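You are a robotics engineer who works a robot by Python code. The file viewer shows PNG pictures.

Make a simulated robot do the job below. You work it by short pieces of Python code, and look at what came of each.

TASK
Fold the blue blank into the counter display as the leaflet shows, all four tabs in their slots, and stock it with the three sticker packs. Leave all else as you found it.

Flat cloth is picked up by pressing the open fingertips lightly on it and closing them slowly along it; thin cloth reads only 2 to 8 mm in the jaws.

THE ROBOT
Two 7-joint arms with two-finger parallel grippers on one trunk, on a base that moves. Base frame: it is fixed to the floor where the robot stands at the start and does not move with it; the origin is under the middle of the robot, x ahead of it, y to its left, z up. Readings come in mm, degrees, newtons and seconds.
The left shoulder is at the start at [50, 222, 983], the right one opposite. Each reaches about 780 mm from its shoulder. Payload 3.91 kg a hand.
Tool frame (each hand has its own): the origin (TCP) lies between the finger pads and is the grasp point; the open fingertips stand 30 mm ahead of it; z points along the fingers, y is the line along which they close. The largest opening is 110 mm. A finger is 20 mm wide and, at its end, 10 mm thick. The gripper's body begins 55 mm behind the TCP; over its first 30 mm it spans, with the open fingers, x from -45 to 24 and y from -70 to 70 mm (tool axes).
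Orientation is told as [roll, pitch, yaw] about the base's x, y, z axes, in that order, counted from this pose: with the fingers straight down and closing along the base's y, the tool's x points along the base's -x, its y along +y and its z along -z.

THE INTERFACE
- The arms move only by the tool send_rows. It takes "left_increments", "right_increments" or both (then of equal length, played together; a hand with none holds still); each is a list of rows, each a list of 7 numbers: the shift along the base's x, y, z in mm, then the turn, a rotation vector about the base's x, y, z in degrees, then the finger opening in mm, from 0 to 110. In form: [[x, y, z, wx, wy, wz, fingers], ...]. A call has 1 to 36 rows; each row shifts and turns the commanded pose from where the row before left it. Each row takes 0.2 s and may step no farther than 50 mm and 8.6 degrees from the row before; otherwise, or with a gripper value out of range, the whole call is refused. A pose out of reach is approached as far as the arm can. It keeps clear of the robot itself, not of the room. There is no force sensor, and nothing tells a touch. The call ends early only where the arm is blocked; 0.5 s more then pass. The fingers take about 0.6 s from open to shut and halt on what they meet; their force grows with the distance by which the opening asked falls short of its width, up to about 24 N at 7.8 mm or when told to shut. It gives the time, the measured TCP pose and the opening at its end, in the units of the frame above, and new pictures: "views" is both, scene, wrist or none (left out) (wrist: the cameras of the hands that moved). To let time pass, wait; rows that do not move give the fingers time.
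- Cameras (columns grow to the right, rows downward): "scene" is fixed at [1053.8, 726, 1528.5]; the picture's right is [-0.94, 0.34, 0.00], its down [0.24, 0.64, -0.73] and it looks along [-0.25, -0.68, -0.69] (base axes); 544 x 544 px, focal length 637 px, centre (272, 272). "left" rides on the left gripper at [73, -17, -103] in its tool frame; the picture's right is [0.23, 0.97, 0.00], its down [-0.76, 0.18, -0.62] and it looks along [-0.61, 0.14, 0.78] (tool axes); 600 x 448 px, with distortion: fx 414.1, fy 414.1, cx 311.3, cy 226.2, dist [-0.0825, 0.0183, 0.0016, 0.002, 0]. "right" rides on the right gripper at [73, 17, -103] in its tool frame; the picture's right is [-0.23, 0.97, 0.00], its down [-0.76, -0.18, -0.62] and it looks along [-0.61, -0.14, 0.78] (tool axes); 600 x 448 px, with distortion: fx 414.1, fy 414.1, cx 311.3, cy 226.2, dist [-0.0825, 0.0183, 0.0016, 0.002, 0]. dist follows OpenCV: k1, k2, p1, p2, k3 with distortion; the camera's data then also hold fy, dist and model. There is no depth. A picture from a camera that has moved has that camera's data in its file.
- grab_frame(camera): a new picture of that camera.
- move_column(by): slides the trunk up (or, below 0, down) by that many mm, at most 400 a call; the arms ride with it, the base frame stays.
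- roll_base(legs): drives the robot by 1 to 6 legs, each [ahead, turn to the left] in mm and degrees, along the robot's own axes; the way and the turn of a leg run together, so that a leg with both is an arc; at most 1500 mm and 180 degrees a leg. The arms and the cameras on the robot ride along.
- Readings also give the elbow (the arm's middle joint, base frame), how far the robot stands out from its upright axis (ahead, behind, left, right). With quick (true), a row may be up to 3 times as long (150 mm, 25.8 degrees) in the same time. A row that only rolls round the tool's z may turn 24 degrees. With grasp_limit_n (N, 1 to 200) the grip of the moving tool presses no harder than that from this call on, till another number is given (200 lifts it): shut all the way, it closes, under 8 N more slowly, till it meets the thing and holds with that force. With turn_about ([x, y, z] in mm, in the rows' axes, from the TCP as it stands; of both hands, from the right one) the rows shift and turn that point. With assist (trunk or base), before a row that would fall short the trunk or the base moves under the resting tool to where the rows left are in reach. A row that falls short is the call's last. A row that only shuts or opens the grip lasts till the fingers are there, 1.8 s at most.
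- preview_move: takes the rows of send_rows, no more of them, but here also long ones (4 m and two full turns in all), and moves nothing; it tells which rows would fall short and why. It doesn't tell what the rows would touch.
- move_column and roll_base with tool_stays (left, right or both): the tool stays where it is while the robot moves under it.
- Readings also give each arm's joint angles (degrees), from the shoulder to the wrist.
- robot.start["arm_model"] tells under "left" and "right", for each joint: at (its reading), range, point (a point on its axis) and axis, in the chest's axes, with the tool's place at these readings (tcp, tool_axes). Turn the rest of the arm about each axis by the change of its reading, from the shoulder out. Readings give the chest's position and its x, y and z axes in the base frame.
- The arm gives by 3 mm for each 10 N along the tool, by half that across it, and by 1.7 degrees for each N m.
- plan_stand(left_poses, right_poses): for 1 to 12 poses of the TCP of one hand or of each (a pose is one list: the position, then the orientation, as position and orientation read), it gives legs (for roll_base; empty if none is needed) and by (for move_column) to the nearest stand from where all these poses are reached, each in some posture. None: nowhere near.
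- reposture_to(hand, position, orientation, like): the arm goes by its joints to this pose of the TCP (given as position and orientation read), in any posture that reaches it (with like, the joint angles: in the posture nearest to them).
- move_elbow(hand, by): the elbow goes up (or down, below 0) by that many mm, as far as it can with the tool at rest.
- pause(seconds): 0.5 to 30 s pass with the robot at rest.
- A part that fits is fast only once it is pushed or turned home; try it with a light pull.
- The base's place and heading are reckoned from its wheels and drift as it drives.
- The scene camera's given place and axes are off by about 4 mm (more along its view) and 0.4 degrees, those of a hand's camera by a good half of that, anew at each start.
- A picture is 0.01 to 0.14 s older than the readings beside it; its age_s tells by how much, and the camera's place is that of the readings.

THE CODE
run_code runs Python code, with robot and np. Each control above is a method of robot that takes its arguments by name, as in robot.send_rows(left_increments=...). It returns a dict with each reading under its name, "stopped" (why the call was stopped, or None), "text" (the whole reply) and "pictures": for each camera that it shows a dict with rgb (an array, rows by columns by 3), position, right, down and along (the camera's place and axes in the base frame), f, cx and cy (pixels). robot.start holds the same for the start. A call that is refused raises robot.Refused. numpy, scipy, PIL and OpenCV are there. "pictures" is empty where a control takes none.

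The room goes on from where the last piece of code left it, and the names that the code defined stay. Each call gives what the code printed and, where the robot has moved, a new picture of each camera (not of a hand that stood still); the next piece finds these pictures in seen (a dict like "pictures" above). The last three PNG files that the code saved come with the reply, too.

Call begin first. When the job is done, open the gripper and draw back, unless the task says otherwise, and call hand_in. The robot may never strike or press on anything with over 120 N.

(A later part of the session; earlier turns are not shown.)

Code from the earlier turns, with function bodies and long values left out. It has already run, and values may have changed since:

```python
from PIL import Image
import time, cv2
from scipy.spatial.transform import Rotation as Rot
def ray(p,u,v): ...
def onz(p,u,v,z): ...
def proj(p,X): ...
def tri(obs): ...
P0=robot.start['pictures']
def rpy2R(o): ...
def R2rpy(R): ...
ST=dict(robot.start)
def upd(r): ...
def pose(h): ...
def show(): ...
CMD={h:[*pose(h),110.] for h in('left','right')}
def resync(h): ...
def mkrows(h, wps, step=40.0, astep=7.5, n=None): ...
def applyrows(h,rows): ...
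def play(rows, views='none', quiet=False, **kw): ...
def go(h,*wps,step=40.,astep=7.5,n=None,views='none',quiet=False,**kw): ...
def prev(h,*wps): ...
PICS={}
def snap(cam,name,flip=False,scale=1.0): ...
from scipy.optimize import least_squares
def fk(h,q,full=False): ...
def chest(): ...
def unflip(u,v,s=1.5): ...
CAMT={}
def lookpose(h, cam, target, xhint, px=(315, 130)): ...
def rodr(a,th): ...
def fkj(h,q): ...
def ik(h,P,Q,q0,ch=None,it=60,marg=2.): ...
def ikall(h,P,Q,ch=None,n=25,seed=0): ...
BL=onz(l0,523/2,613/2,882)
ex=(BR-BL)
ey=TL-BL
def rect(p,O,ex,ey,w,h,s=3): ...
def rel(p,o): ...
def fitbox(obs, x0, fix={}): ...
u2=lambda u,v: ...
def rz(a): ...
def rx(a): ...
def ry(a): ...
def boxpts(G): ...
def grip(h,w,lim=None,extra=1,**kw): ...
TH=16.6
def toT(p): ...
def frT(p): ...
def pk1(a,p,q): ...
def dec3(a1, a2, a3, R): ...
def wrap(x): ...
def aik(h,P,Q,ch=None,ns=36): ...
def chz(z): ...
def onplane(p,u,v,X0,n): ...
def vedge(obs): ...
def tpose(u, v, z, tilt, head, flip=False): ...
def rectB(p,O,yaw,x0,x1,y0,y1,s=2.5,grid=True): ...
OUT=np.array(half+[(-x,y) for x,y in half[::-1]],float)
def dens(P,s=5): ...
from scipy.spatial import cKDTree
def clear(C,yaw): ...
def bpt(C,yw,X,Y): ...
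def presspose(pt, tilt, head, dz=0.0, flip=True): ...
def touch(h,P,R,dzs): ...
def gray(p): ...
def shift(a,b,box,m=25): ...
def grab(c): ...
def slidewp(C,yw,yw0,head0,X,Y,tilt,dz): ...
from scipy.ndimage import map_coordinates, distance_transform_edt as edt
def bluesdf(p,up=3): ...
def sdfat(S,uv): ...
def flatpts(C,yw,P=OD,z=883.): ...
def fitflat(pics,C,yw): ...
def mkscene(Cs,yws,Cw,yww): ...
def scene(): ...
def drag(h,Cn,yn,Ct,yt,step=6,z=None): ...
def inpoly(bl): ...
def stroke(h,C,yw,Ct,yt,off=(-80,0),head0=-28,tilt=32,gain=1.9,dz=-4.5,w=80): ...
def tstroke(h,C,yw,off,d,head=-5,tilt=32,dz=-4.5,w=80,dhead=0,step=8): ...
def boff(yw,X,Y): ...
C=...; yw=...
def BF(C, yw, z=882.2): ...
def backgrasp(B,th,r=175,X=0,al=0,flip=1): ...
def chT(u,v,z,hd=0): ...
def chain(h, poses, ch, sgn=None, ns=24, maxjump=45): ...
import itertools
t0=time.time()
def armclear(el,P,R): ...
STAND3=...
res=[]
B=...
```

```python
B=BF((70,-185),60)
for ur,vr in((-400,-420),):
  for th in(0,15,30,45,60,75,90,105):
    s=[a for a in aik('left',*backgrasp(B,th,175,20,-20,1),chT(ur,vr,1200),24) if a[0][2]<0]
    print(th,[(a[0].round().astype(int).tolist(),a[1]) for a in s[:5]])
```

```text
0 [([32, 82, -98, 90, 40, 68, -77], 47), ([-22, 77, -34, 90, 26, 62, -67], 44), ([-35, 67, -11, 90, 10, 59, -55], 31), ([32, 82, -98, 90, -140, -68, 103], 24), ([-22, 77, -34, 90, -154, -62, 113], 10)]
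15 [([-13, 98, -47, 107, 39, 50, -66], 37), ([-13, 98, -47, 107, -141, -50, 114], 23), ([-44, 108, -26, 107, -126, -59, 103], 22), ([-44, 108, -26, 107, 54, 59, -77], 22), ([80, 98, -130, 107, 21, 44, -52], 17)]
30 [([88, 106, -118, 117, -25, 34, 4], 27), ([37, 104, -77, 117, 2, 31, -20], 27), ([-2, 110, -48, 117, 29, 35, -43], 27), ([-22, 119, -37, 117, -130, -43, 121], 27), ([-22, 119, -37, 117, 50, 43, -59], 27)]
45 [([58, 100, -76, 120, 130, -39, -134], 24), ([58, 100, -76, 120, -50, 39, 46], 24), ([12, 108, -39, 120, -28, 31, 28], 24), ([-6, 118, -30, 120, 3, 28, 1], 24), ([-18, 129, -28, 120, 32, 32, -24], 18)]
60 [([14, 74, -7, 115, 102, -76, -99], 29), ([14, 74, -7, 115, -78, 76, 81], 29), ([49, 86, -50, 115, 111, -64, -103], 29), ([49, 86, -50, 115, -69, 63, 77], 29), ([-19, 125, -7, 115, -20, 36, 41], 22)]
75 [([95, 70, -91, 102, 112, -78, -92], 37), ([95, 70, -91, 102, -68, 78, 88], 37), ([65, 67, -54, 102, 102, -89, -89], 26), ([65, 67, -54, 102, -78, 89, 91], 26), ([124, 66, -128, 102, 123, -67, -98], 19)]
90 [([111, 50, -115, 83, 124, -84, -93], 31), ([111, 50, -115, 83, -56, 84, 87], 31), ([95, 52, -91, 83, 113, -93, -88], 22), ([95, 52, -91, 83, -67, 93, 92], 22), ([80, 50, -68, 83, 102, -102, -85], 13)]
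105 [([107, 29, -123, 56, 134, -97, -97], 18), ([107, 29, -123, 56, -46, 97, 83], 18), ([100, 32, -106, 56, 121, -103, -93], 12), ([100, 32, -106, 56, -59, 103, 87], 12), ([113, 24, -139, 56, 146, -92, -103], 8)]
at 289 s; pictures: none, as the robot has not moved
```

```python
C,yw=tstroke('left',C,yw,boff(yw,15,190),(-60,0),head=-5,tilt=22,dz=-5,w=30)
for k in range(2):
    if min(clear(C,yw))>8:
        dv=np.clip((-183-C[1])*1.3,-15,15)
        C,yw=tstroke('left',C,yw,boff(yw,0,125-15*k),(-75,dv),head=-5,tilt=20,dz=-5,w=40)
```

```text
left [651.2 158.  914. ] [  -0.2   22.7 -168.4] w 30.4 err [-0.3  0.4  2.9] [ 0.3 -0.6  0.1] j [92.7, 32.9, -122.9, 94.2, 65.0, -47.9, -110.0]
  hand moved [-59.4  -0.5   0. ] blank [ 244.8 -184.5] 56.0 moved [-58.1   0.1] q 0.73 clear [34, 21, 102]
left [637.8 106.6 914.7] [  -0.2   20.5 -168.2] w 40.3 err [-1.1  2.5  3.6] [ 0.3 -0.5  0.3] j [92.2, 27.5, -121.6, 97.3, 64.7, -52.7, -102.8]
  hand moved [-74.1   2.8   0.1] blank [ 186.8 -183.7] 55.5 moved [-58.    0.7] q 0.7 clear [47, 31, 95]
left [598.2  83.6 914.1] [  -0.2   20.6 -168.3] w 40.7 err [0.5 0.9 3. ] [ 0.3 -0.5  0.2] j [93.1, 29.1, -122.0, 108.1, 58.7, -57.0, -93.1]
  hand moved [-74.8  -0.3  -0.9] blank [ 122.3 -184.3] 54.5 moved [-64.5  -0.6] q 0.62 clear [54, 41, 82]
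at 307 s; pictures: scene, left
```

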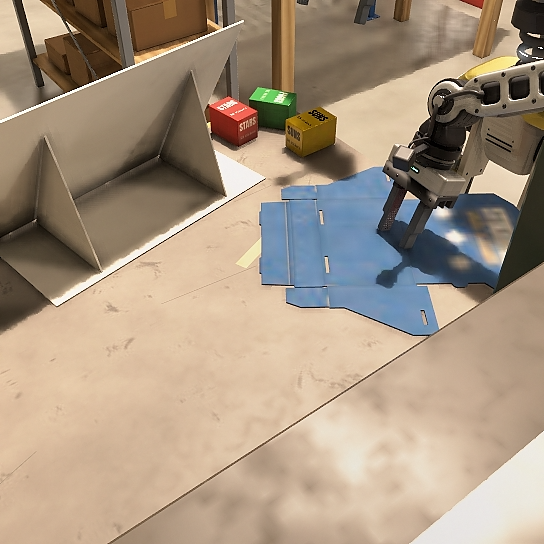

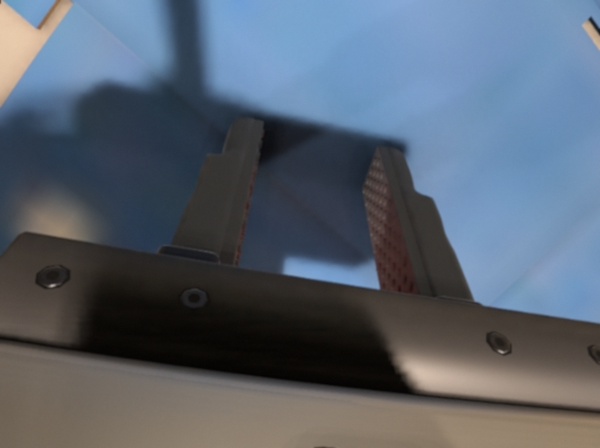

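```python
C,yw=tstroke('left',C,yw,boff(yw,40,160),(-68,-18),head=-5,dhead=12,tilt=12,dz=-4.5,w=30)
go('left',(CMD['left'][0]+[0,0,30],None),quiet=True)
go('left',tpose(40,-100,1100,25,-10,True)+(60,))
C,yw,q=fitflat([scene()],C,yw);print(C,yw,q,fitflat([grab('left')],C,yw))
```

```text
left [517.4 104.6 913.3] [  -0.2   12.4 -156.4] w 30.4 err [-0.5  1.6  1.9] [ 0.3 -0.3  0. ] j [96.1, 37.3, -125.0, 120.8, 63.2, -62.0, -81.9]
  hand moved [-66.2 -17.4  -0.8] blank [  65.3 -199.2] 62.5 moved [-57.1 -14.9] q 0.64 clear [58, 47, 59]
left [ 492.5  146.9 1098. ] [   0.    25.  -173.4] w 60.3 err [-4.   2.1 -2. ] [ 0. -0.  0.] j [124.5, 62.0, -116.2, 139.5, 80.5, -70.8, -112.6]
[  64.3 -199.3] 62.745343884360906 0.6981132075471698 (array([  68.3, -201. ]), np.float64(62.774427289938025), 0.20754716981132076)
at 314 s; pictures: scene, left
```

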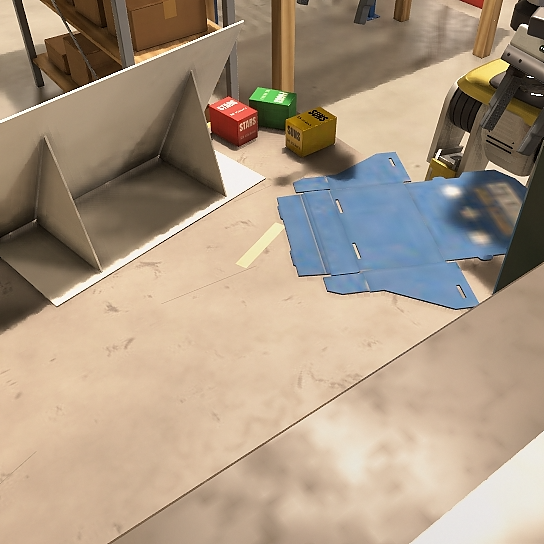

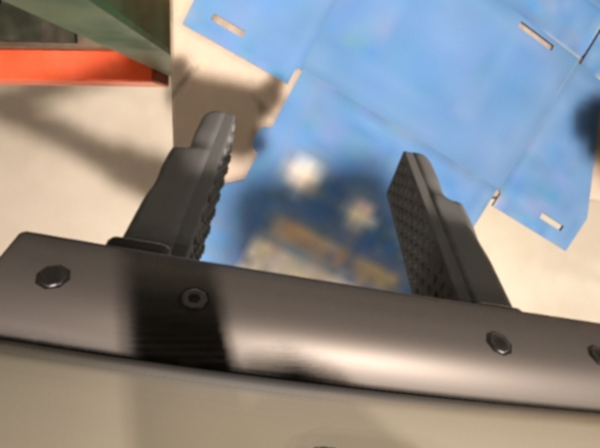

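```python
r=upd(robot.roll_base(legs=[[-60,0],[0,70],[-95,0],[0,-71]]));show()
for h in CMD: resync(h)
print(toT([*ST['robot x, y, heading'][:2],0]))
print(fitflat([scene()],C,yw),fitflat([grab('left')],C,yw))
```

```text
left [437.7, 26.5, 1099.0] [-0.1, 25.1, -174.9] w 60.3 j [124.3, 62.1, -116.1, 139.4, 80.6, -70.9, -112.6] el [186.5, 245.2, 1307.4]
right [526.1, -337.0, 1148.6] [-0.1, 20.0, -155.1] w 108.2 j [133.8, 56.0, -112.8, 135.8, -81.8, 75.8, 67.9] el [449.4, -653.1, 1346.9]
t 322.1 base [144.5, -263.6, 16.2] chest [141.7, -263.3, 1227.7] stop None
[-414.  -390.8    0. ]
(array([  64.3, -199.4]), np.float64(62.73131077820099), 0.6635220125786163) (array([  68.2, -197.8]), np.float64(63.17370726381325), 0.21069182389937108)
at 322 s; pictures: scene, right, left
```

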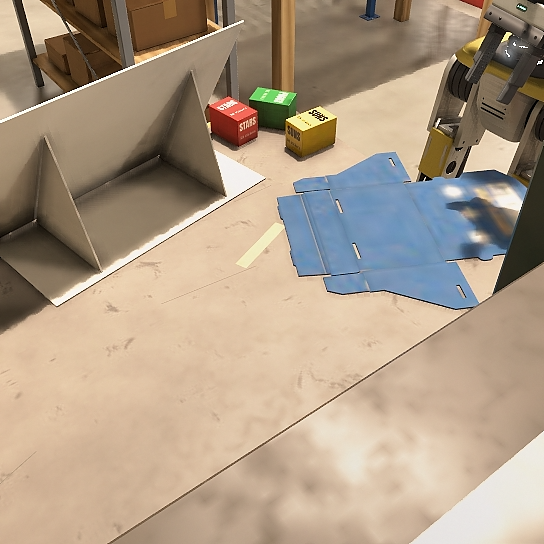

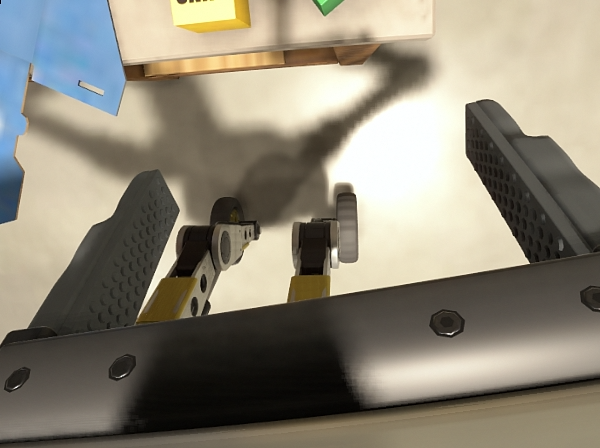

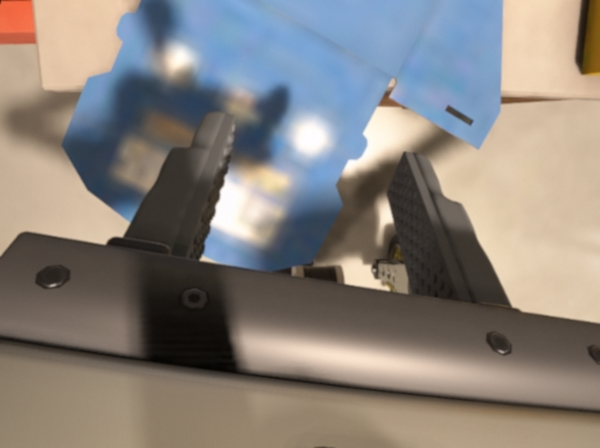

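```python
C,yw=np.array([68.,-198.]),63.
CAL={'left':[],'right':[]}
def calview(h,tgt,d,tilt,head,roll):
    _,R=tpose(0,0,0,tilt,head,True);R=R@rz(roll);t,Rc=CAMT[h]
    dv=R@Rc@np.array([0,(120-226)/414,1]);dv/=np.linalg.norm(dv)
    return frT([*tgt,883])-dv*d-R@t,R
go('right',tpose(-40,-620,1150,20,10,True)+(110,))
LV=[calview('left',(110,-220),330,35,-10,0),calview('left',(60,-200),260,35,10,0),calview('left',(130,-230),300,20,-10,-60),calview('left',(130,-230),330,10,-10,-120),calview('left',(130,-220),330,0,0,-175),calview('left',(150,-230),250,5,-20,-175)]
for P,R in LV: print(toT(P))
prev('left',*[(P,R,110) for P,R in LV])
```

```text
right [ 567.1 -377.5 1146.9] [  -0.3   20.1 -153.7] w 108.2 err [-1.3 -1.1 -3.1] [ 0.3  0.  -0.2] j [132.1, 65.3, -114.3, 130.1, -83.6, 77.9, 52.6]
[  49.3 -194.6 1078.1]
[   8.7 -200.9 1009.7]
[  93.5 -176.1 1046.7]
[  63.1 -173.4 1069.3]
[  69.7 -229.3 1079.6]
[ 112.3 -221.3 1003.8]
every row is in reach
at 323 s; pictures: scene, right
```

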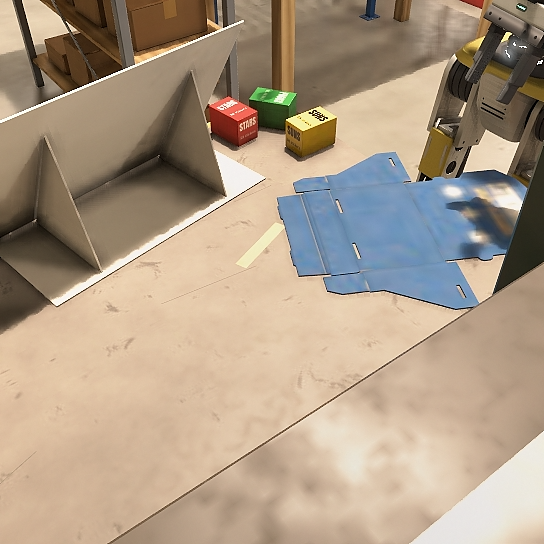

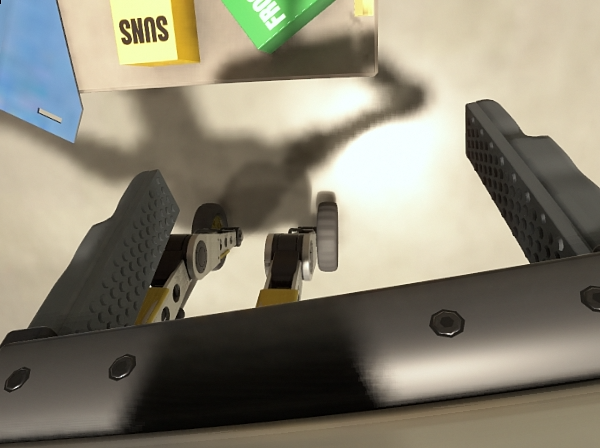

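```python
def takecal(h,V):
    for P,R in V:
        go(h,(P,R,110),quiet=True);upd(robot.pause(seconds=0.6));p=grab(h);CAL[h].append((p,*pose(h)))
        print(pose(h)[0]-P, pose(h)[1].T@(p['position']-pose(h)[0]))
takecal('left',LV)
go('left',tpose(-30,20,1120,10,0,False))
RV=[calview('right',(110,-250),330,40,35,0),calview('right',(60,-230),260,40,50,0),calview('right',(110,-250),310,30,40,-60),calview('right',(110,-250),330,20,40,-120),calview('right',(130,-230),350,12,35,-165),calview('right',(130,-250),260,15,35,-165)]
for P,R in RV: print(toT(P))
prev('right',*[(P,R,110) for P,R in RV])
Image.fromarray(np.vstack([np.hstack([CAL['left'][2*j+i][0]['rgb'][:330] for i in(0,1)]) for j in(0,1,2)])).save('m.png')
```

```text
[ 0.6  0.5 -0.3] [  73.7  -17.3 -103. ]
[ 1.2 -1.4  0.5] [  73.7  -18.4 -102.7]
[ 0.3  0.7 -0.4] [  71.8  -15.3 -102.9]
[ 0.4 -1.1 -0.5] [  73.6  -16.5 -102.9]
[ 2.1 -1.  -1.8] [  73.6  -18.3 -104.9]
[ 0.8 -1.  -2.6] [  72.4  -17.2 -103.6]
left [ 394.9  238.3 1119.3] [  0.2 -10.2  16.6] w 109.5 err [-0.3 -1.5 -0.7] [ 0.2 -0.1  0. ] j [117.3, 86.0, -104.3, 111.8, 91.9, -92.2, 26.3]
[  48.7 -306.8 1072.1]
[  23.1 -281.5 1005.2]
[  38.3 -259.6 1055.4]
[   8.3 -262.3 1062.6]
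[  27.6 -265.2 1082. ]
[  72.3 -275.2 1005.5]
every row is in reach
at 338 s; pictures: scene, left, m.png
```

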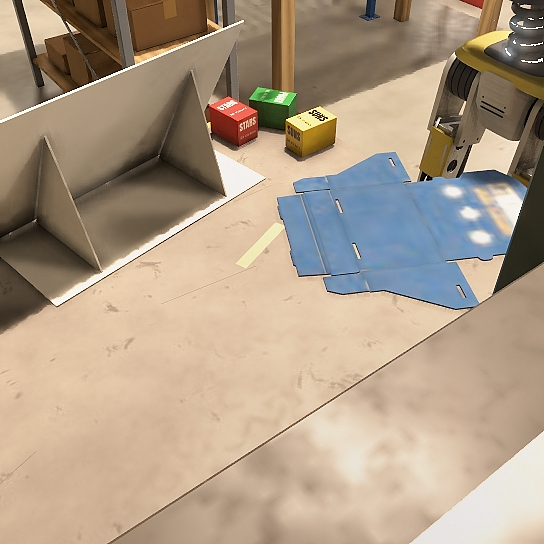

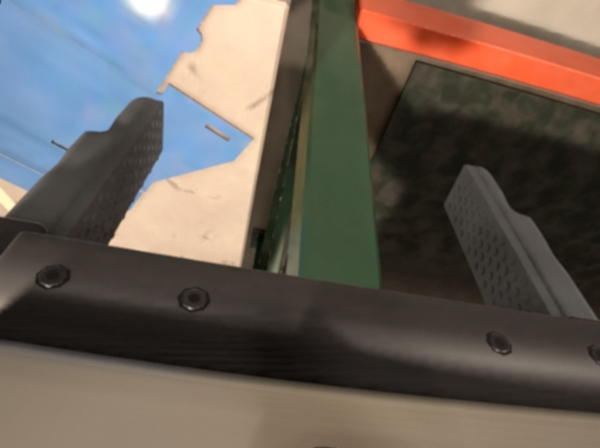

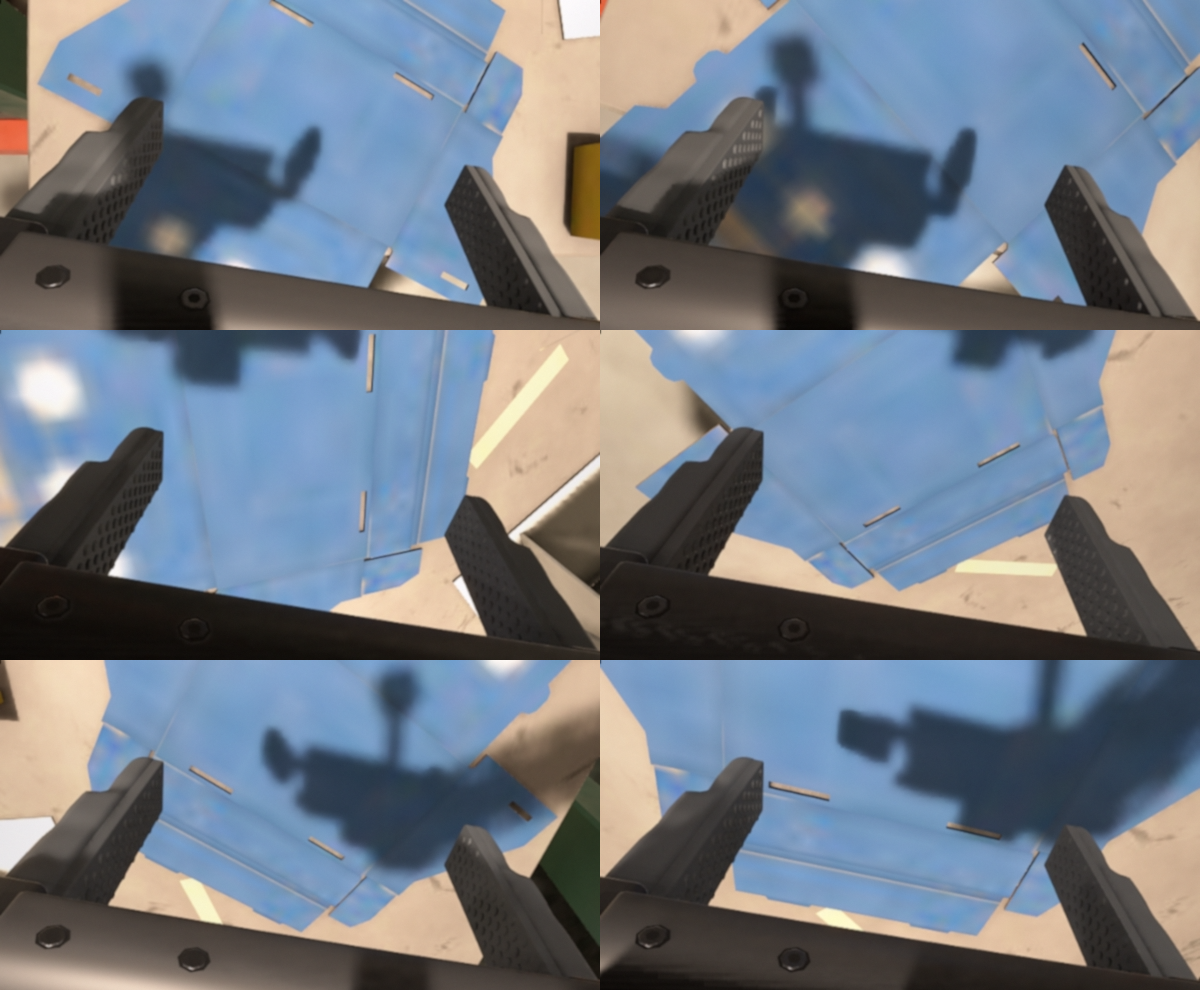

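```python
takecal('right',RV)
go('right',tpose(-20,-560,1130,20,20,False))
TN={'left':np.array([73,-17,-103.]),'right':np.array([73,17,-103.])}
for h in TN:
    ms=[R.T@np.stack([p['right'],p['down'],p['along']],1) for p,P,R in CAL[h]]
    CAMT[h]=(TN[h],Rot.from_matrix(ms).mean().as_matrix())
def camR(p): return np.stack([p['right'],p['down'],p['along']],1)
def toolof(p,h):
    R=camR(p)@CAMT[h][1].T;return p['position']-R@CAMT[h][0],R
def gmask(h,w=110):
    # pixels not hidden by the gripper
    m=np.ones((448,600),np.uint8);t,Rc=CAMT[h];pp=dict(P0[h]);pp.update(position=t,right=Rc[:,0],down=Rc[:,1],along=Rc[:,2])
    for s in(-1,1):
        pts=[(x,s*(w/2+y),z) for x in(-13,13) for y,z in[(-3,33),(13,33),(20,10),(26,-50),(-3,-50)]]
        cv2.fillConvexPoly(m,cv2.convexHull(proj(pp,pts).astype(np.int32)),0)
    a,b=((0,222),(600,318)) if h=='left' else((0,333),(600,243))
    cv2.fillConvexPoly(m,np.array([a,b,(600,448),(0,448)]),0);m[:3]=0;m[:,:3]=0;m[:,-3:]=0
    return m
def segs_of(poly,flip=1):
    o=[]
    for a,b in zip(poly,np.roll(poly,-1,0)):
        L=np.linalg.norm(b-a)
        if L<14: continue
        t=(b-a)/L;n=flip*np.array([t[1],-t[0]])
        for s in np.arange(4,L-3.9,5.): o.append([*(a+t*s),*n])
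    return o
SLOTS=[np.array([(s*37,4.5),(s*74,4.5),(s*74,9.5),(s*37,9.5)][::s],float) for s in(1,-1)]+[np.array([(s*152,127.5),(s*179,127.5),(s*179,133),(s*152,133)][::s],float) for s in(1,-1)]
ED=np.array(segs_of(OUT)+sum([segs_of(s,-1) for s in SLOTS],[]))
def blueimg(p):
    im=p['rgb'].astype(np.float32);return cv2.GaussianBlur(im[...,2]-im[...,0],(0,0),0.6)
def findedges(p,mask,X,N,rng=3.0):
    # X,N: 3D points and outward normals; returns index, pixel of the edge, pixel normal
    bi=blueimg(p);uv=proj(p,X);dn=proj(p,X+N)-uv;ts=np.linspace(-rng,rng,41);out=[]
    dep=(X-p['position'])@p['along'];H,W=bi.shape
    for i in range(len(X)):
        q=uv[i]+ts[:,None]*dn[i]
        if dep[i]<30 or np.abs((X[i]-p['position'])@camR(p))[:2].max()/dep[i]>1 or q.min()<1 or q[:,0].max()>W-2 or q[:,1].max()>H-2: continue
        if mask is not None and not mask[q[:,1].astype(int),q[:,0].astype(int)].all(): continue
        v=map_coordinates(bi,[q[:,1],q[:,0]],order=1);g=-np.gradient(v)
        k=g.argmax()
        if v[:k+1].max()<25 or v[k:].min()>0 or k<3 or k>37: continue
        w=np.clip(g-0.5*g[k],0,None);w[np.abs(np.arange(41)-k)>8]=0;t=(w@ts)/w.sum()
        out.append((i,uv[i]+t*dn[i]))
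    return out
def corr(p,h,c):
    q=dict(p);Rt=camR(p)@CAMT[h][1].T;Rn=Rt@Rot.from_rotvec(c[3:],degrees=True).as_matrix()@CAMT[h][1]
    q.update(position=p['position']+Rt@c[:3],right=Rn[:,0],down=Rn[:,1],along=Rn[:,2]);return q
x=np.r_[C,yw,883.,np.zeros(12),1,1];GM={h:gmask(h) for h in TN}
def model(x):
    Rb=rz(TH+x[2]);X=frT([x[0],x[1],x[3]])+np.c_[(ED[:,:2]-[0,120])*x[16:18],np.zeros(len(ED))]@Rb.T;return X,np.c_[ED[:,2:],np.zeros(len(ED))]@Rb.T
for it,rng in enumerate((5,3.5,2.5,2.5)):
    X,N=model(x);obs=[]
    for j,h in enumerate(TN):
        for p,_,_ in CAL[h]:
            e=findedges(corr(p,h,x[4+6*j:10+6*j]),GM[h],X,N,rng);obs.append((j,h,p,np.array([a[0] for a in e]),np.array([a[1] for a in e])))
    def f(x,split=False):
        X,N=model(x);r=[]
        for j,h,p,ii,uv in obs:
            q=corr(p,h,x[4+6*j:10+6*j]);a=proj(q,X[ii]);T=np.cross(N[ii],[0,0,1]);d=proj(q,X[ii]+T)-a;n=np.c_[d[:,1],-d[:,0]];n/=np.linalg.norm(n,axis=1)[:,None]
            r.append(((a-uv)*n).sum(1))
        if split: return r
        return np.concatenate(r+[x[4:7],x[10:13],x[7:10]*6,x[13:16]*6,(x[16:18]-1)*200])
    x=least_squares(f,x,loss='soft_l1',f_scale=0.7,x_scale=np.r_[np.ones(16),0.01,0.01]).x
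    print(np.round(x,3).tolist(),[(len(r),round(float(np.median(np.abs(r))),2)) for r in f(x,True)])
```

```text
[ 0.8 -1.  -0.8] [  75.3   16.  -101.4]
[ 0.9 -0.8 -2.8] [  74.7   16.5 -104.1]
[-1.4  1.  -0.8] [  72.2   17.5 -104. ]
[1.3 0.7 0.3] [  74.2   17.3 -104.5]
[-1.2  0.7  0.6] [  73.7   16.7 -103.1]
[-1.6  1.2  0.4] [  73.2   17.5 -102.3]
right [ 568.5 -313.2 1127.9] [ -0.1 -19.8  37.1] w 108.2 err [-2.  -0.  -2.1] [-0.2  0.1  0.5] j [130.4, 51.4, -119.8, 127.1, -84.2, 65.7, -129.1]
[66.616, -198.382, 62.676, 882.571, 0.432, 0.476, -4.265, 0.005, -0.003, 0.335, 0.273, 0.161, 1.102, -0.035, -0.411, -0.014, 1.006, 1.005] [(88, 0.51), (47, 0.73), (66, 0.38), (81, 0.59), (102, 0.19), (36, 0.68), (87, 0.53), (42, 0.38), (74, 0.3), (133, 0.32), (70, 0.33), (90, 0.45)]
[66.447, -198.389, 62.672, 882.885, 1.342, 0.18, -4.723, -0.043, -0.154, 0.294, 1.003, 0.063, 0.754, -0.044, -0.527, -0.073, 1.007, 1.006] [(92, 0.67), (53, 0.64), (66, 0.48), (114, 0.6), (135, 0.27), (91, 0.34), (114, 1.16), (43, 0.49), (76, 0.32), (150, 0.32), (114, 0.26), (110, 0.35)]
[66.506, -198.348, 62.633, 882.749, 1.362, 0.218, -4.512, -0.05, -0.165, 0.321, 1.074, 0.04, 1.018, -0.052, -0.549, -0.043, 1.007, 1.006] [(89, 0.66), (53, 0.61), (66, 0.56), (115, 0.54), (138, 0.27), (92, 0.36), (109, 1.06), (41, 0.48), (77, 0.39), (149, 0.34), (114, 0.3), (110, 0.34)]
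[66.557, -198.345, 62.618, 882.609, 1.281, 0.202, -4.263, -0.057, -0.163, 0.332, 1.016, 0.003, 1.238, -0.058, -0.545, -0.029, 1.007, 1.006] [(89, 0.64), (53, 0.64), (66, 0.56), (115, 0.51), (138, 0.27), (92, 0.38), (102, 0.7), (41, 0.39), (77, 0.42), (149, 0.35), (114, 0.3), (110, 0.35)]
at 354 s; pictures: scene, right
```

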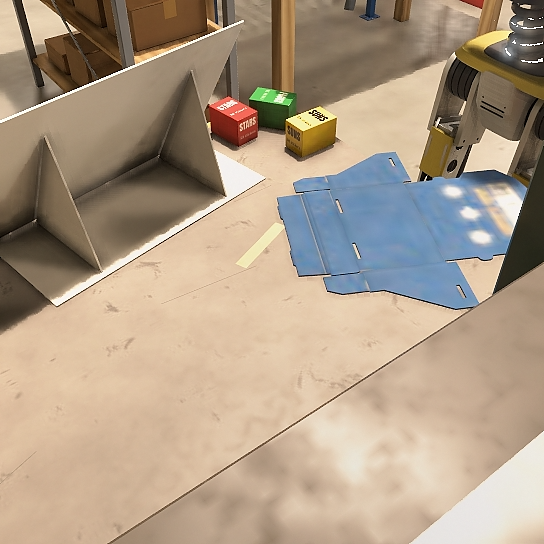

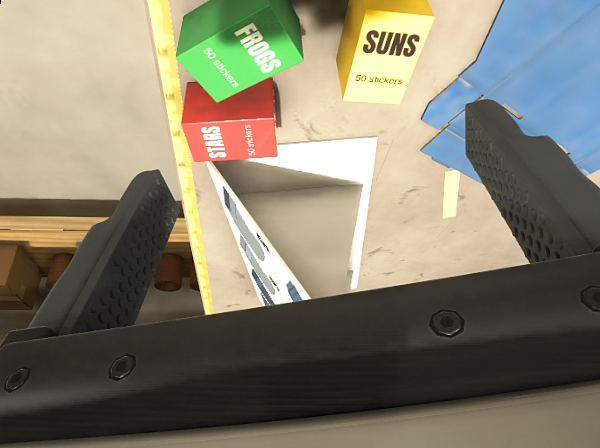

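```python
CC={'left':x[4:10].copy(),'right':x[10:16].copy()};SCL=1.0065
def wcam(h): return corr(grab(h),h,CC[h])
C,yw=x[:2].copy(),float(x[2])
OUT=OUT*SCL;OD=dens(OUT)
Cs,yws,q=fitflat([dict(grab('scene'))],C+[7,-9],yw);print(Cs,yws,q)
SCC=mkscene(Cs,yws,C+rz(yw)[:2,:2]@[0,0],yw)
HB=131.3;HW=102.7   # back crease, side creases
def BF(C,yw,z=882.0):
    Rb=rz(TH+yw);return frT([C[0],C[1],z])-Rb@[0,120*SCL,0],Rb
def backgrasp(B,th,r=175,X=0,al=0,flip=1):
    O,Rb=B;Rp=Rb@rx(th);z=Rp@rz(al)@[0,-1,0];y=Rp[:,2]*flip;x=np.cross(y,z)
    return O+Rb@[0,HB,0]+Rp@[X,r,0],np.stack([x,y,z],1)
B=BF(C,yw)
for al in(0,-15):
  for flip in(1,-1):
    P,R=backgrasp(B,0,175,-al,al,flip);print(al,flip,toT(P),R2rpy(R),Rot.from_matrix(R@CMD['left'][1].T).magnitude()*57.3)
    prev('left',(P-R[:,2]*80+[0,0,120],R),(P-R[:,2]*80,R),(P,R),*[backgrasp(B,th,175,-al,al,flip) for th in range(10,121,10)])
```

```text
[  71.8 -209.3] 62.72647015599945 0.660377358490566
0 1 [ -98.2 -113.   882. ] [  90.     0.  -100.8] 130.50384145004017
left hand would fall short: row 3, 4, 5, 6, 7, 8, 9, 10, 11, 12, 13, 22 (row 3: joint 4 at its end (1 is at the shoulder); short by 24.0 mm and 14.0 degrees; no clear posture reaches the last pose from here; it does with the base 100.0 mm ahead and 0.0 to the left; it does with the tool turned by [14.0, -24.0, -11.0] degrees about the base axes; with assist the robot looks for a place from which the rows are in reach)
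0 -1 [ -98.2 -113.   882. ] [-90.    0.   79.2] 101.33609181592678
left hand would fall short: row 6, 7, 8, 9, 10, 11, 12, 13, 14, 15, 16, 17, 18, 21 (row 6: joint 2, 3, 5 at its end (1 is at the shoulder); short by 11.0 mm and 5.0 degrees; no clear posture reaches the last pose from here; it does with the base 100.0 mm ahead and 0.0 to the left; it does with the tool turned by [-6.0, -29.0, 0.0] degrees about the base axes; with assist the robot looks for a place from which the rows are in reach)
-15 1 [-91.3 -99.7 882. ] [  90.     0.  -115.8] 140.16541881359058
left hand would fall short: row 4, 21, 22, 23 (row 4: joint 4 at its end (1 is at the shoulder); short by 16.0 mm and 12.0 degrees; no clear posture reaches the last pose from here; it does with the base 100.0 mm ahead and 0.0 to the left; it does with the tool turned by [17.0, -24.0, -6.0] degrees about the base axes; with assist the robot looks for a place from which the rows are in reach)
-15 -1 [-91.3 -99.7 882. ] [-90.    0.   64.2] 95.9737685413948
left hand would fall short: row 6, 7, 8, 9, 10, 11, 12, 13, 14, 15, 16, 17, 18, 19, 20 (row 6: joint 2, 3 at its end (1 is at the shoulder); short by 39.0 mm and 0.0 degrees; no clear posture reaches the last pose from here; it does with the base 100.0 mm ahead and 0.0 to the left; it does with the tool turned by [-2.0, -29.0, 7.0] degrees about the base axes; with assist the robot looks for a place from which the rows are in reach)
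at 354 s; pictures: scene
```

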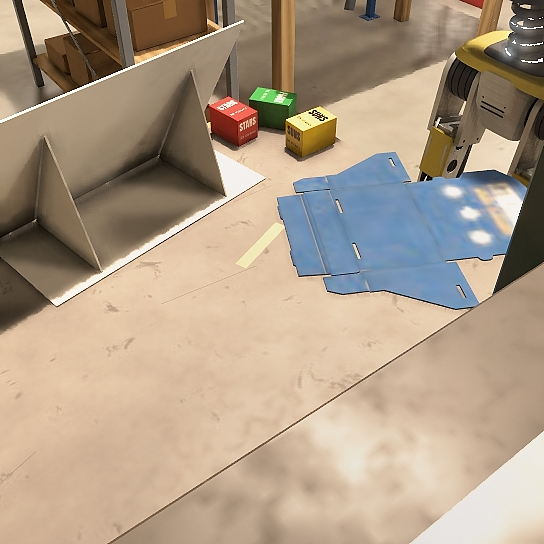

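```python
GA=dict(r=176,X=15,al=-15,flip=1)
P,R=backgrasp(B,0,**GA)
Rc=CMD['left'][1];Rm=Rot.from_rotvec(Rot.from_matrix(R@Rc.T).as_rotvec()*0.6).as_matrix()@Rc
appr=[(frT([-100,30,960]),Rm,50),(P-R[:,2]*85+[0,0,10],R,50),(P-R[:,2]*75,R,50)]
prev('left',*appr,(P,R),*[backgrasp(B,th,**GA) for th in range(10,111,10)])
```

```text
left hand would fall short: row 20, 21 (row 20: joint 1, 2 at its end (1 is at the shoulder); short by 13.0 mm and 4.0 degrees; another posture of the arm reaches the last pose; with assist the robot looks for a place from which the rows are in reach)
at 354 s; pictures: scene
```

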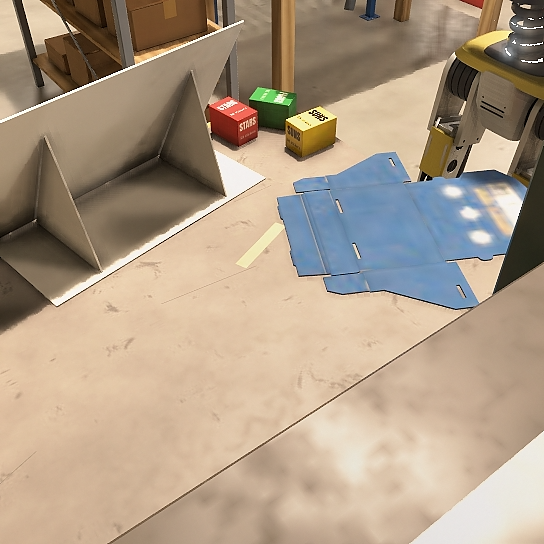

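```python
go('left',*appr,step=30);show()
def crop(p,box,s=3): 
    return Image.fromarray(p['rgb']).crop(box).resize(((box[2]-box[0])*s,(box[3]-box[1])*s),Image.LANCZOS)
```

```text
left [303.6 138.8 881.4] [  90.    -0.1 -115.9] w 49.7 err [ 1.5 -1.6 -0.6] [-0.1  0.  -0.1] j [51.1, 76.3, -136.5, 92.4, 59.1, 79.6, -96.5]
left [303.6, 138.8, 881.4] [90.0, -0.1, -115.9] w 49.7 j [51.1, 76.3, -136.5, 92.4, 59.1, 79.6, -96.5] el [102.9, 254.1, 1168.3]
right [568.3, -314.1, 1128.4] [-0.3, -19.8, 36.9] w 108.2 j [130.8, 51.2, -119.5, 126.7, -83.5, 66.2, -129.4] el [461.5, -634.1, 1354.6]
t 358.5 base [144.5, -263.6, 16.2] chest [140.2, -263.8, 1231.1] stop None
at 358 s; pictures: scene, left
```

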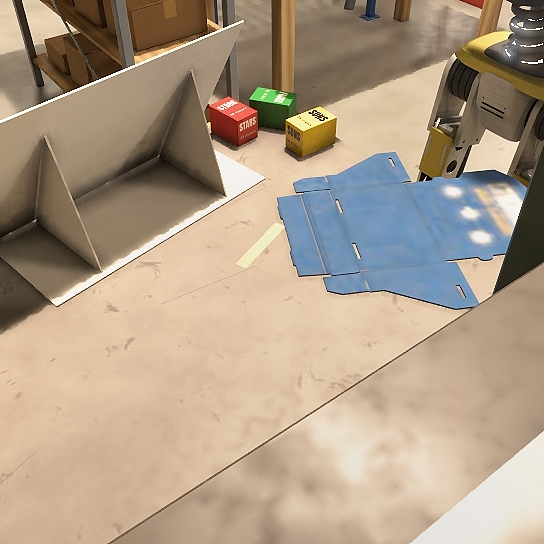

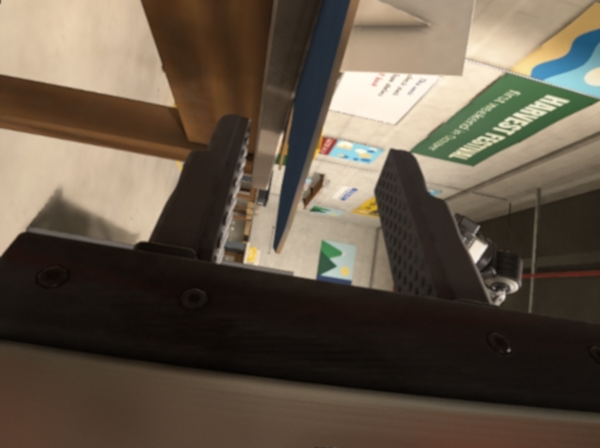

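```python
Rc=CMD['right'][1]
obs=tpose(-20,-440,1030,75,68,True)
path=[(frT([-20,-520,1130]),Rc@rz(85)),(frT([-20,-480,1090]),tpose(0,0,0,45,45,True)[1]),obs]
prev('right',*path)
go('right',*path)
go('left',(P,R),step=15)
grip('left',0,extra=2)
go('left',*[backgrasp(B,th,**GA) for th in np.arange(4,41,4)])
```

```text
every row is in reach
right [ 534.5 -196.4 1032.3] [ -0.5  75.  -95.5] w 108.2 err [-1.7  1.8  2.3] [0.  0.1 0.4] j [68.0, 58.0, -97.8, 121.7, -162.4, -1.2, 47.6]
left [372.2 107.  880.7] [  90.1   -0.1 -115.9] w 49.7 err [ 2.5 -0.8 -1.3] [-0.1 -0.  -0.1] j [44.8, 72.2, -120.1, 95.0, 61.3, 67.3, -97.4]
left [371.4 107.4 881.5] [  90.1    0.  -115.9] w 2.4 err [ 1.7 -0.4 -0.5] [-0.  -0.1 -0.1] j [44.8, 72.1, -120.1, 95.0, 61.2, 67.5, -97.5]
left [412.1  98.8 995.4] [  51.5   -9.5 -112.7] w 2.4 err [ 2.  -1.3  0.3] [-0.1 -0.5 -0.2] j [-6.3, 103.8, -31.3, 129.0, -17.2, 4.4, 12.1]
at 371 s; pictures: scene, right, left
```

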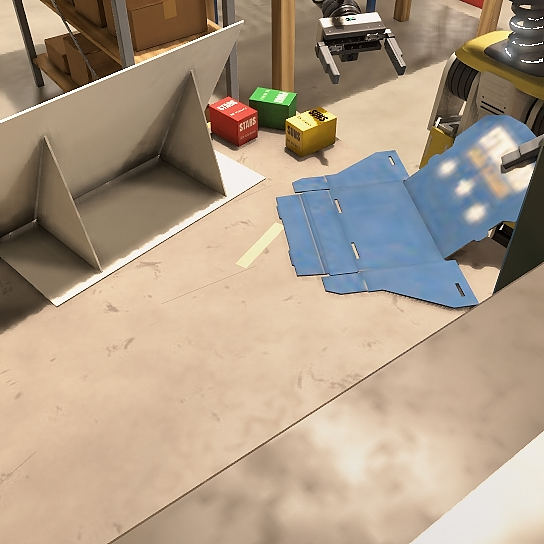

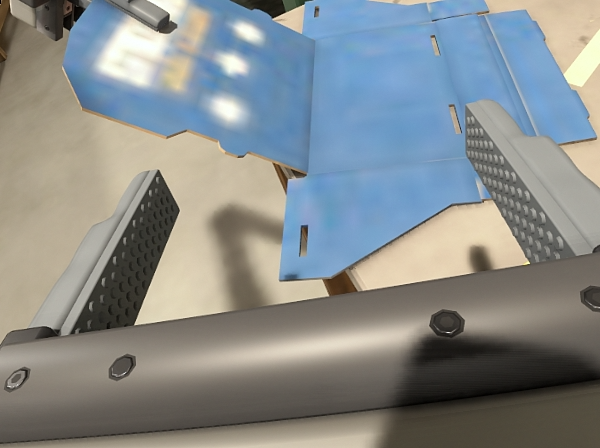

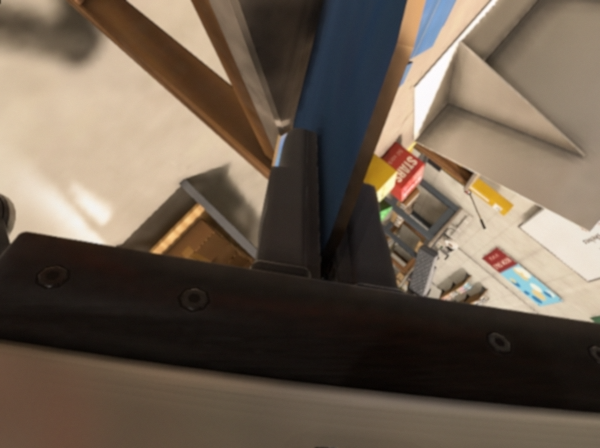

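```python
S_=SCL
def sym(h): return np.array(h+[(-x,y) for x,y in h[::-1]],float)*S_
wing=np.array([(102,3),(145,3),(145,24),(196.5,109),(196.5,146),(104.5,146),(104.5,131),(102,131)],float)*S_
ear=np.array([(104.5,3),(104.5,-56),(133,-56),(143,-36),(143,3)],float)*S_
wsl=np.array([(152,127.5),(179,127.5),(179,133),(152,133)],float)*S_
bsl=np.array([(37,4.5),(74,4.5),(74,9.5),(37,9.5)],float)*S_
M_=np.array([-1,1])
PAN={'base':[sym([(102,0),(102,130.5)]),bsl,bsl*M_],
 'back':[sym([(99.5,130.5),(99.5,182),(105,184),(107.5,189),(107.5,198),(105,203),(99.5,205),(99.5,230),(114,242),(114,301),(82,326),(42,337)])],
 'wR':[wing,wsl],'wL':[wing*M_,wsl*M_],'eR':[ear],'eL':[ear*M_],
 'front':[sym([(102,0),(102,-44)])],'strip':[sym([(99,-44),(99,-50)])],
 'lip':[sym([(99,-50),(97,-91.5),(73,-91.5),(72,-94.5),(39,-94.5),(38,-91.5)])]}
HINGE={'back':('base',(0,130.5*S_,0),(1,0,0)),'wR':('base',(102*S_,0,0),(0,-1,0)),'wL':('base',(-102*S_,0,0),(0,1,0)),
 'eR':('wR',(0,3*S_,0),(-1,0,0)),'eL':('wL',(0,3*S_,0),(-1,0,0)),'front':('base',(0,0,0),(-1,0,0)),'strip':('front',(0,-44*S_,0),(-1,0,0)),'lip':('strip',(0,-50*S_,0),(-1,0,0))}
def frames(s):
    Rb=rz(TH+s['yaw'])@rx(s.get('rx',0))@ry(s.get('ry',0));F={'base':(frT([s['u'],s['v'],s.get('z',882.)])-Rb@[0,120*S_,0],Rb)}
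    for k,(par,p,a) in HINGE.items():
        t,R=F[par];Ri=rodr(np.array(a,float),np.radians(s.get(k,0)));p=np.array(p,float);F[k]=(t+R@(p-Ri@p),R@Ri)
    return F
def ppt(F,k,X,Y,Z=0): return F[k][0]+F[k][1]@np.array([X,Y,Z],float)
def overlay(p,s,sc_=2,box=None,only=None,Z=0):
    im=cv2.resize(p['rgb'],None,fx=sc_,fy=sc_,interpolation=cv2.INTER_CUBIC);F=frames(s)
    for k,polys in PAN.items():
        if only and k not in only: continue
        for P in polys:
            D=dens(P,3);X=np.c_[D,np.full(len(D),Z)]@F[k][1].T+F[k][0];c=(X-p['position'])@camR(p)
            ok=(c[:,2]>20)&(np.abs(c[:,:2]).max(1)<c[:,2]*1.0)
            for u,v in (proj(p,X[ok])+0.5)*sc_-0.5: cv2.circle(im,(int(round(u)),int(round(v))),1,(255,0,0) if k in('base','back','lip') else (255,255,0) if k[0]!='e' else (0,255,0),-1)
    if box: im=im[box[1]*sc_:box[3]*sc_,box[0]*sc_:box[2]*sc_]
    return im
def save(im,n): Image.fromarray(im).save(n+'.png')
SS=dict(u=C[0],v=C[1],yaw=yw,z=882.,back=90)
go('left',*[backgrasp(B,th,**GA) for th in np.arange(43,90.1,3.9166)])
save(overlay(wcam('right'),SS),'o1');save(overlay(scene(),SS,4,(260,60,544,330)),'o2');show()
```

```text
left [ 543.5   72.6 1056.7] [   0.   -15.  -100.7] w 2.4 err [ 0.9 -2.2 -1.3] [0.  0.  0.1] j [-55.6, 147.0, 35.3, 86.5, -38.2, 62.3, 85.9]
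left [543.5, 72.6, 1056.7] [0.0, -15.0, -100.7] w 2.4 j [-55.6, 147.0, 35.3, 86.5, -38.2, 62.3, 85.9] el [295.8, 173.2, 1365.3]
right [534.5, -196.8, 1031.8] [-0.8, 74.9, -96.0] w 108.2 j [67.8, 58.0, -97.7, 121.7, -162.3, -1.0, 47.6] el [468.2, -652.2, 1163.2]
t 374.3 base [144.5, -263.6, 16.2] chest [140.6, -262.6, 1233.3] stop None
at 374 s; pictures: scene, left, o1.png, o2.png
```

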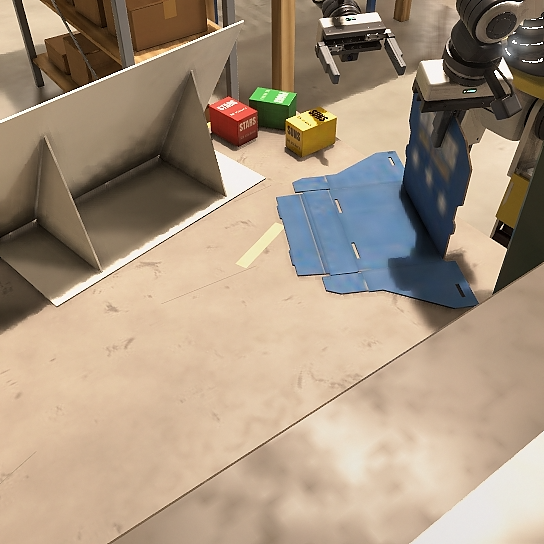

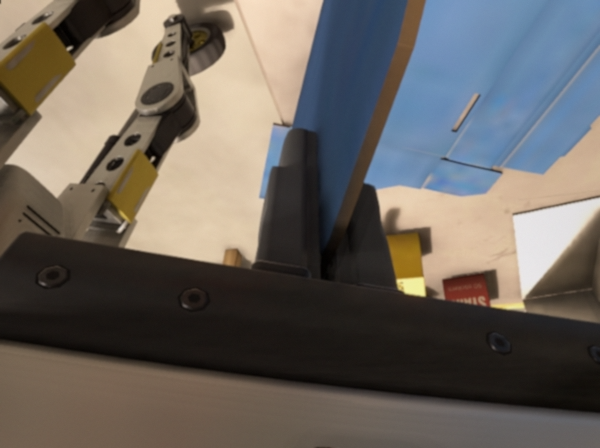

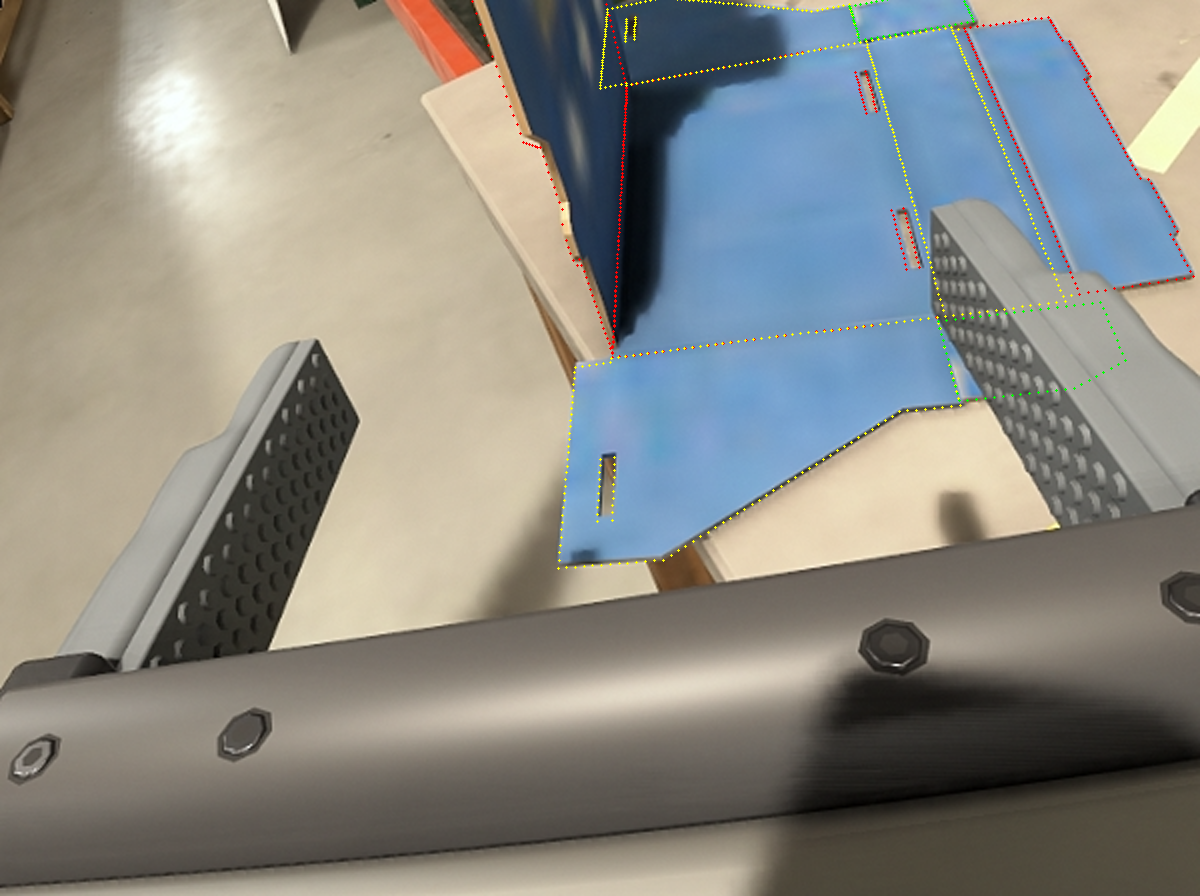

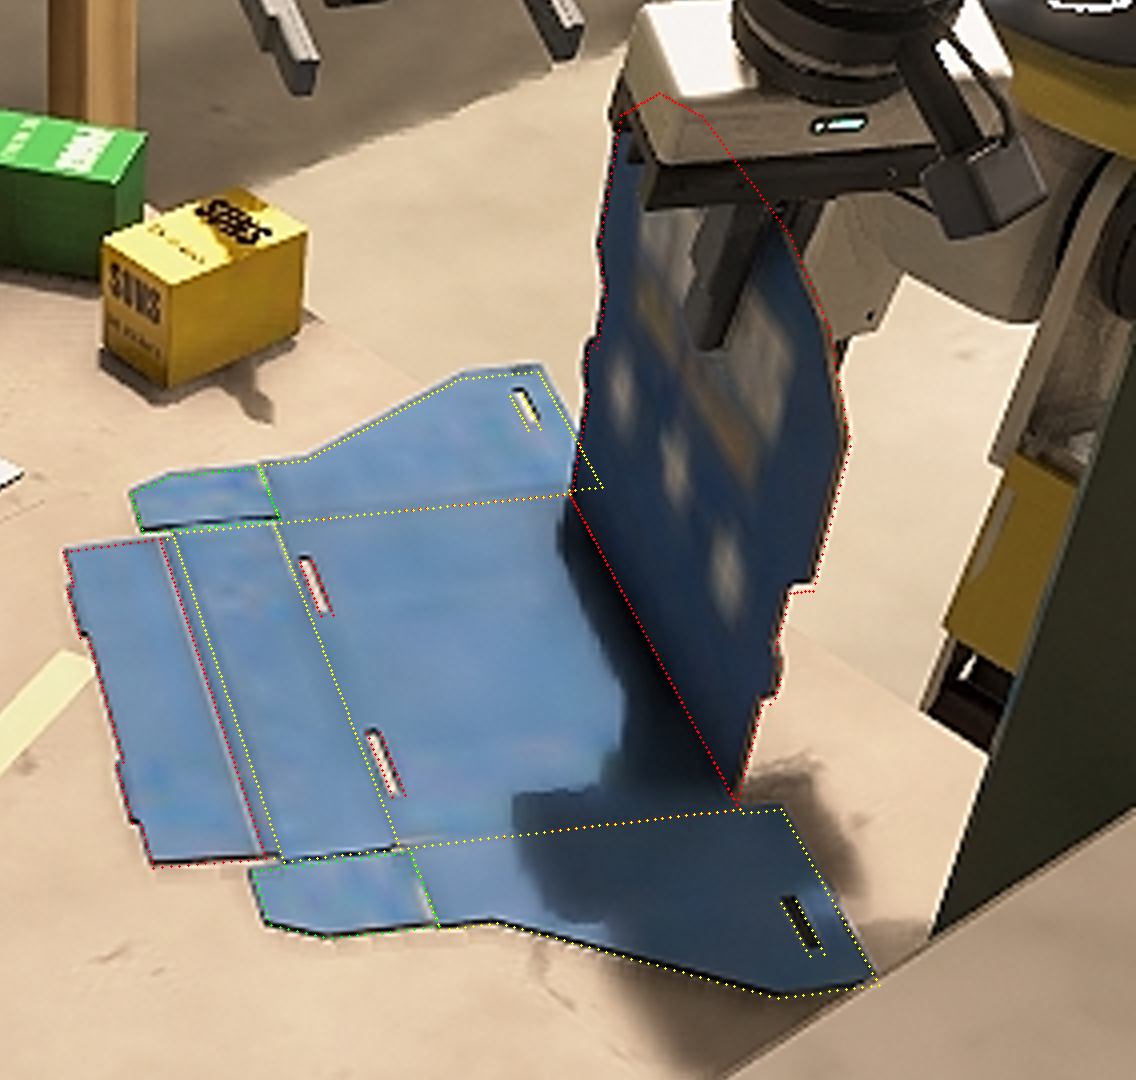

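```python
def fitang(p,k,picks,s,keys=None):
    # picks: (X,Y,u,v) on panel k
    keys=keys or [k]
    def f(a):
        s2=dict(s);s2.update(zip(keys,a));F=frames(s2)
        return np.concatenate([proj(p,ppt(F,k,X,Y))[0]-[u,v] for X,Y,u,v in picks])
    r=least_squares(f,[s.get(q,0) for q in keys]);print(dict(zip(keys,r.x.round(1).tolist())),'res',r.fun);return r.x
go('left',(None,None,110),n=8)
upd(robot.pause(seconds=1))
p=wcam('right');PICS['s0']=p
im=overlay(p,SS,2,only=['back'])
save(im,'o1')
```

```text
left [ 543.8   73.8 1056.6] [  -0.3  -15.1 -100.6] w 109.8 err [ 1.2 -1.  -1.4] [-0.   0.3  0.1] j [-55.9, 147.3, 35.3, 85.9, -38.1, 62.6, 85.7]
at 379 s; pictures: scene, left, o1.png
```

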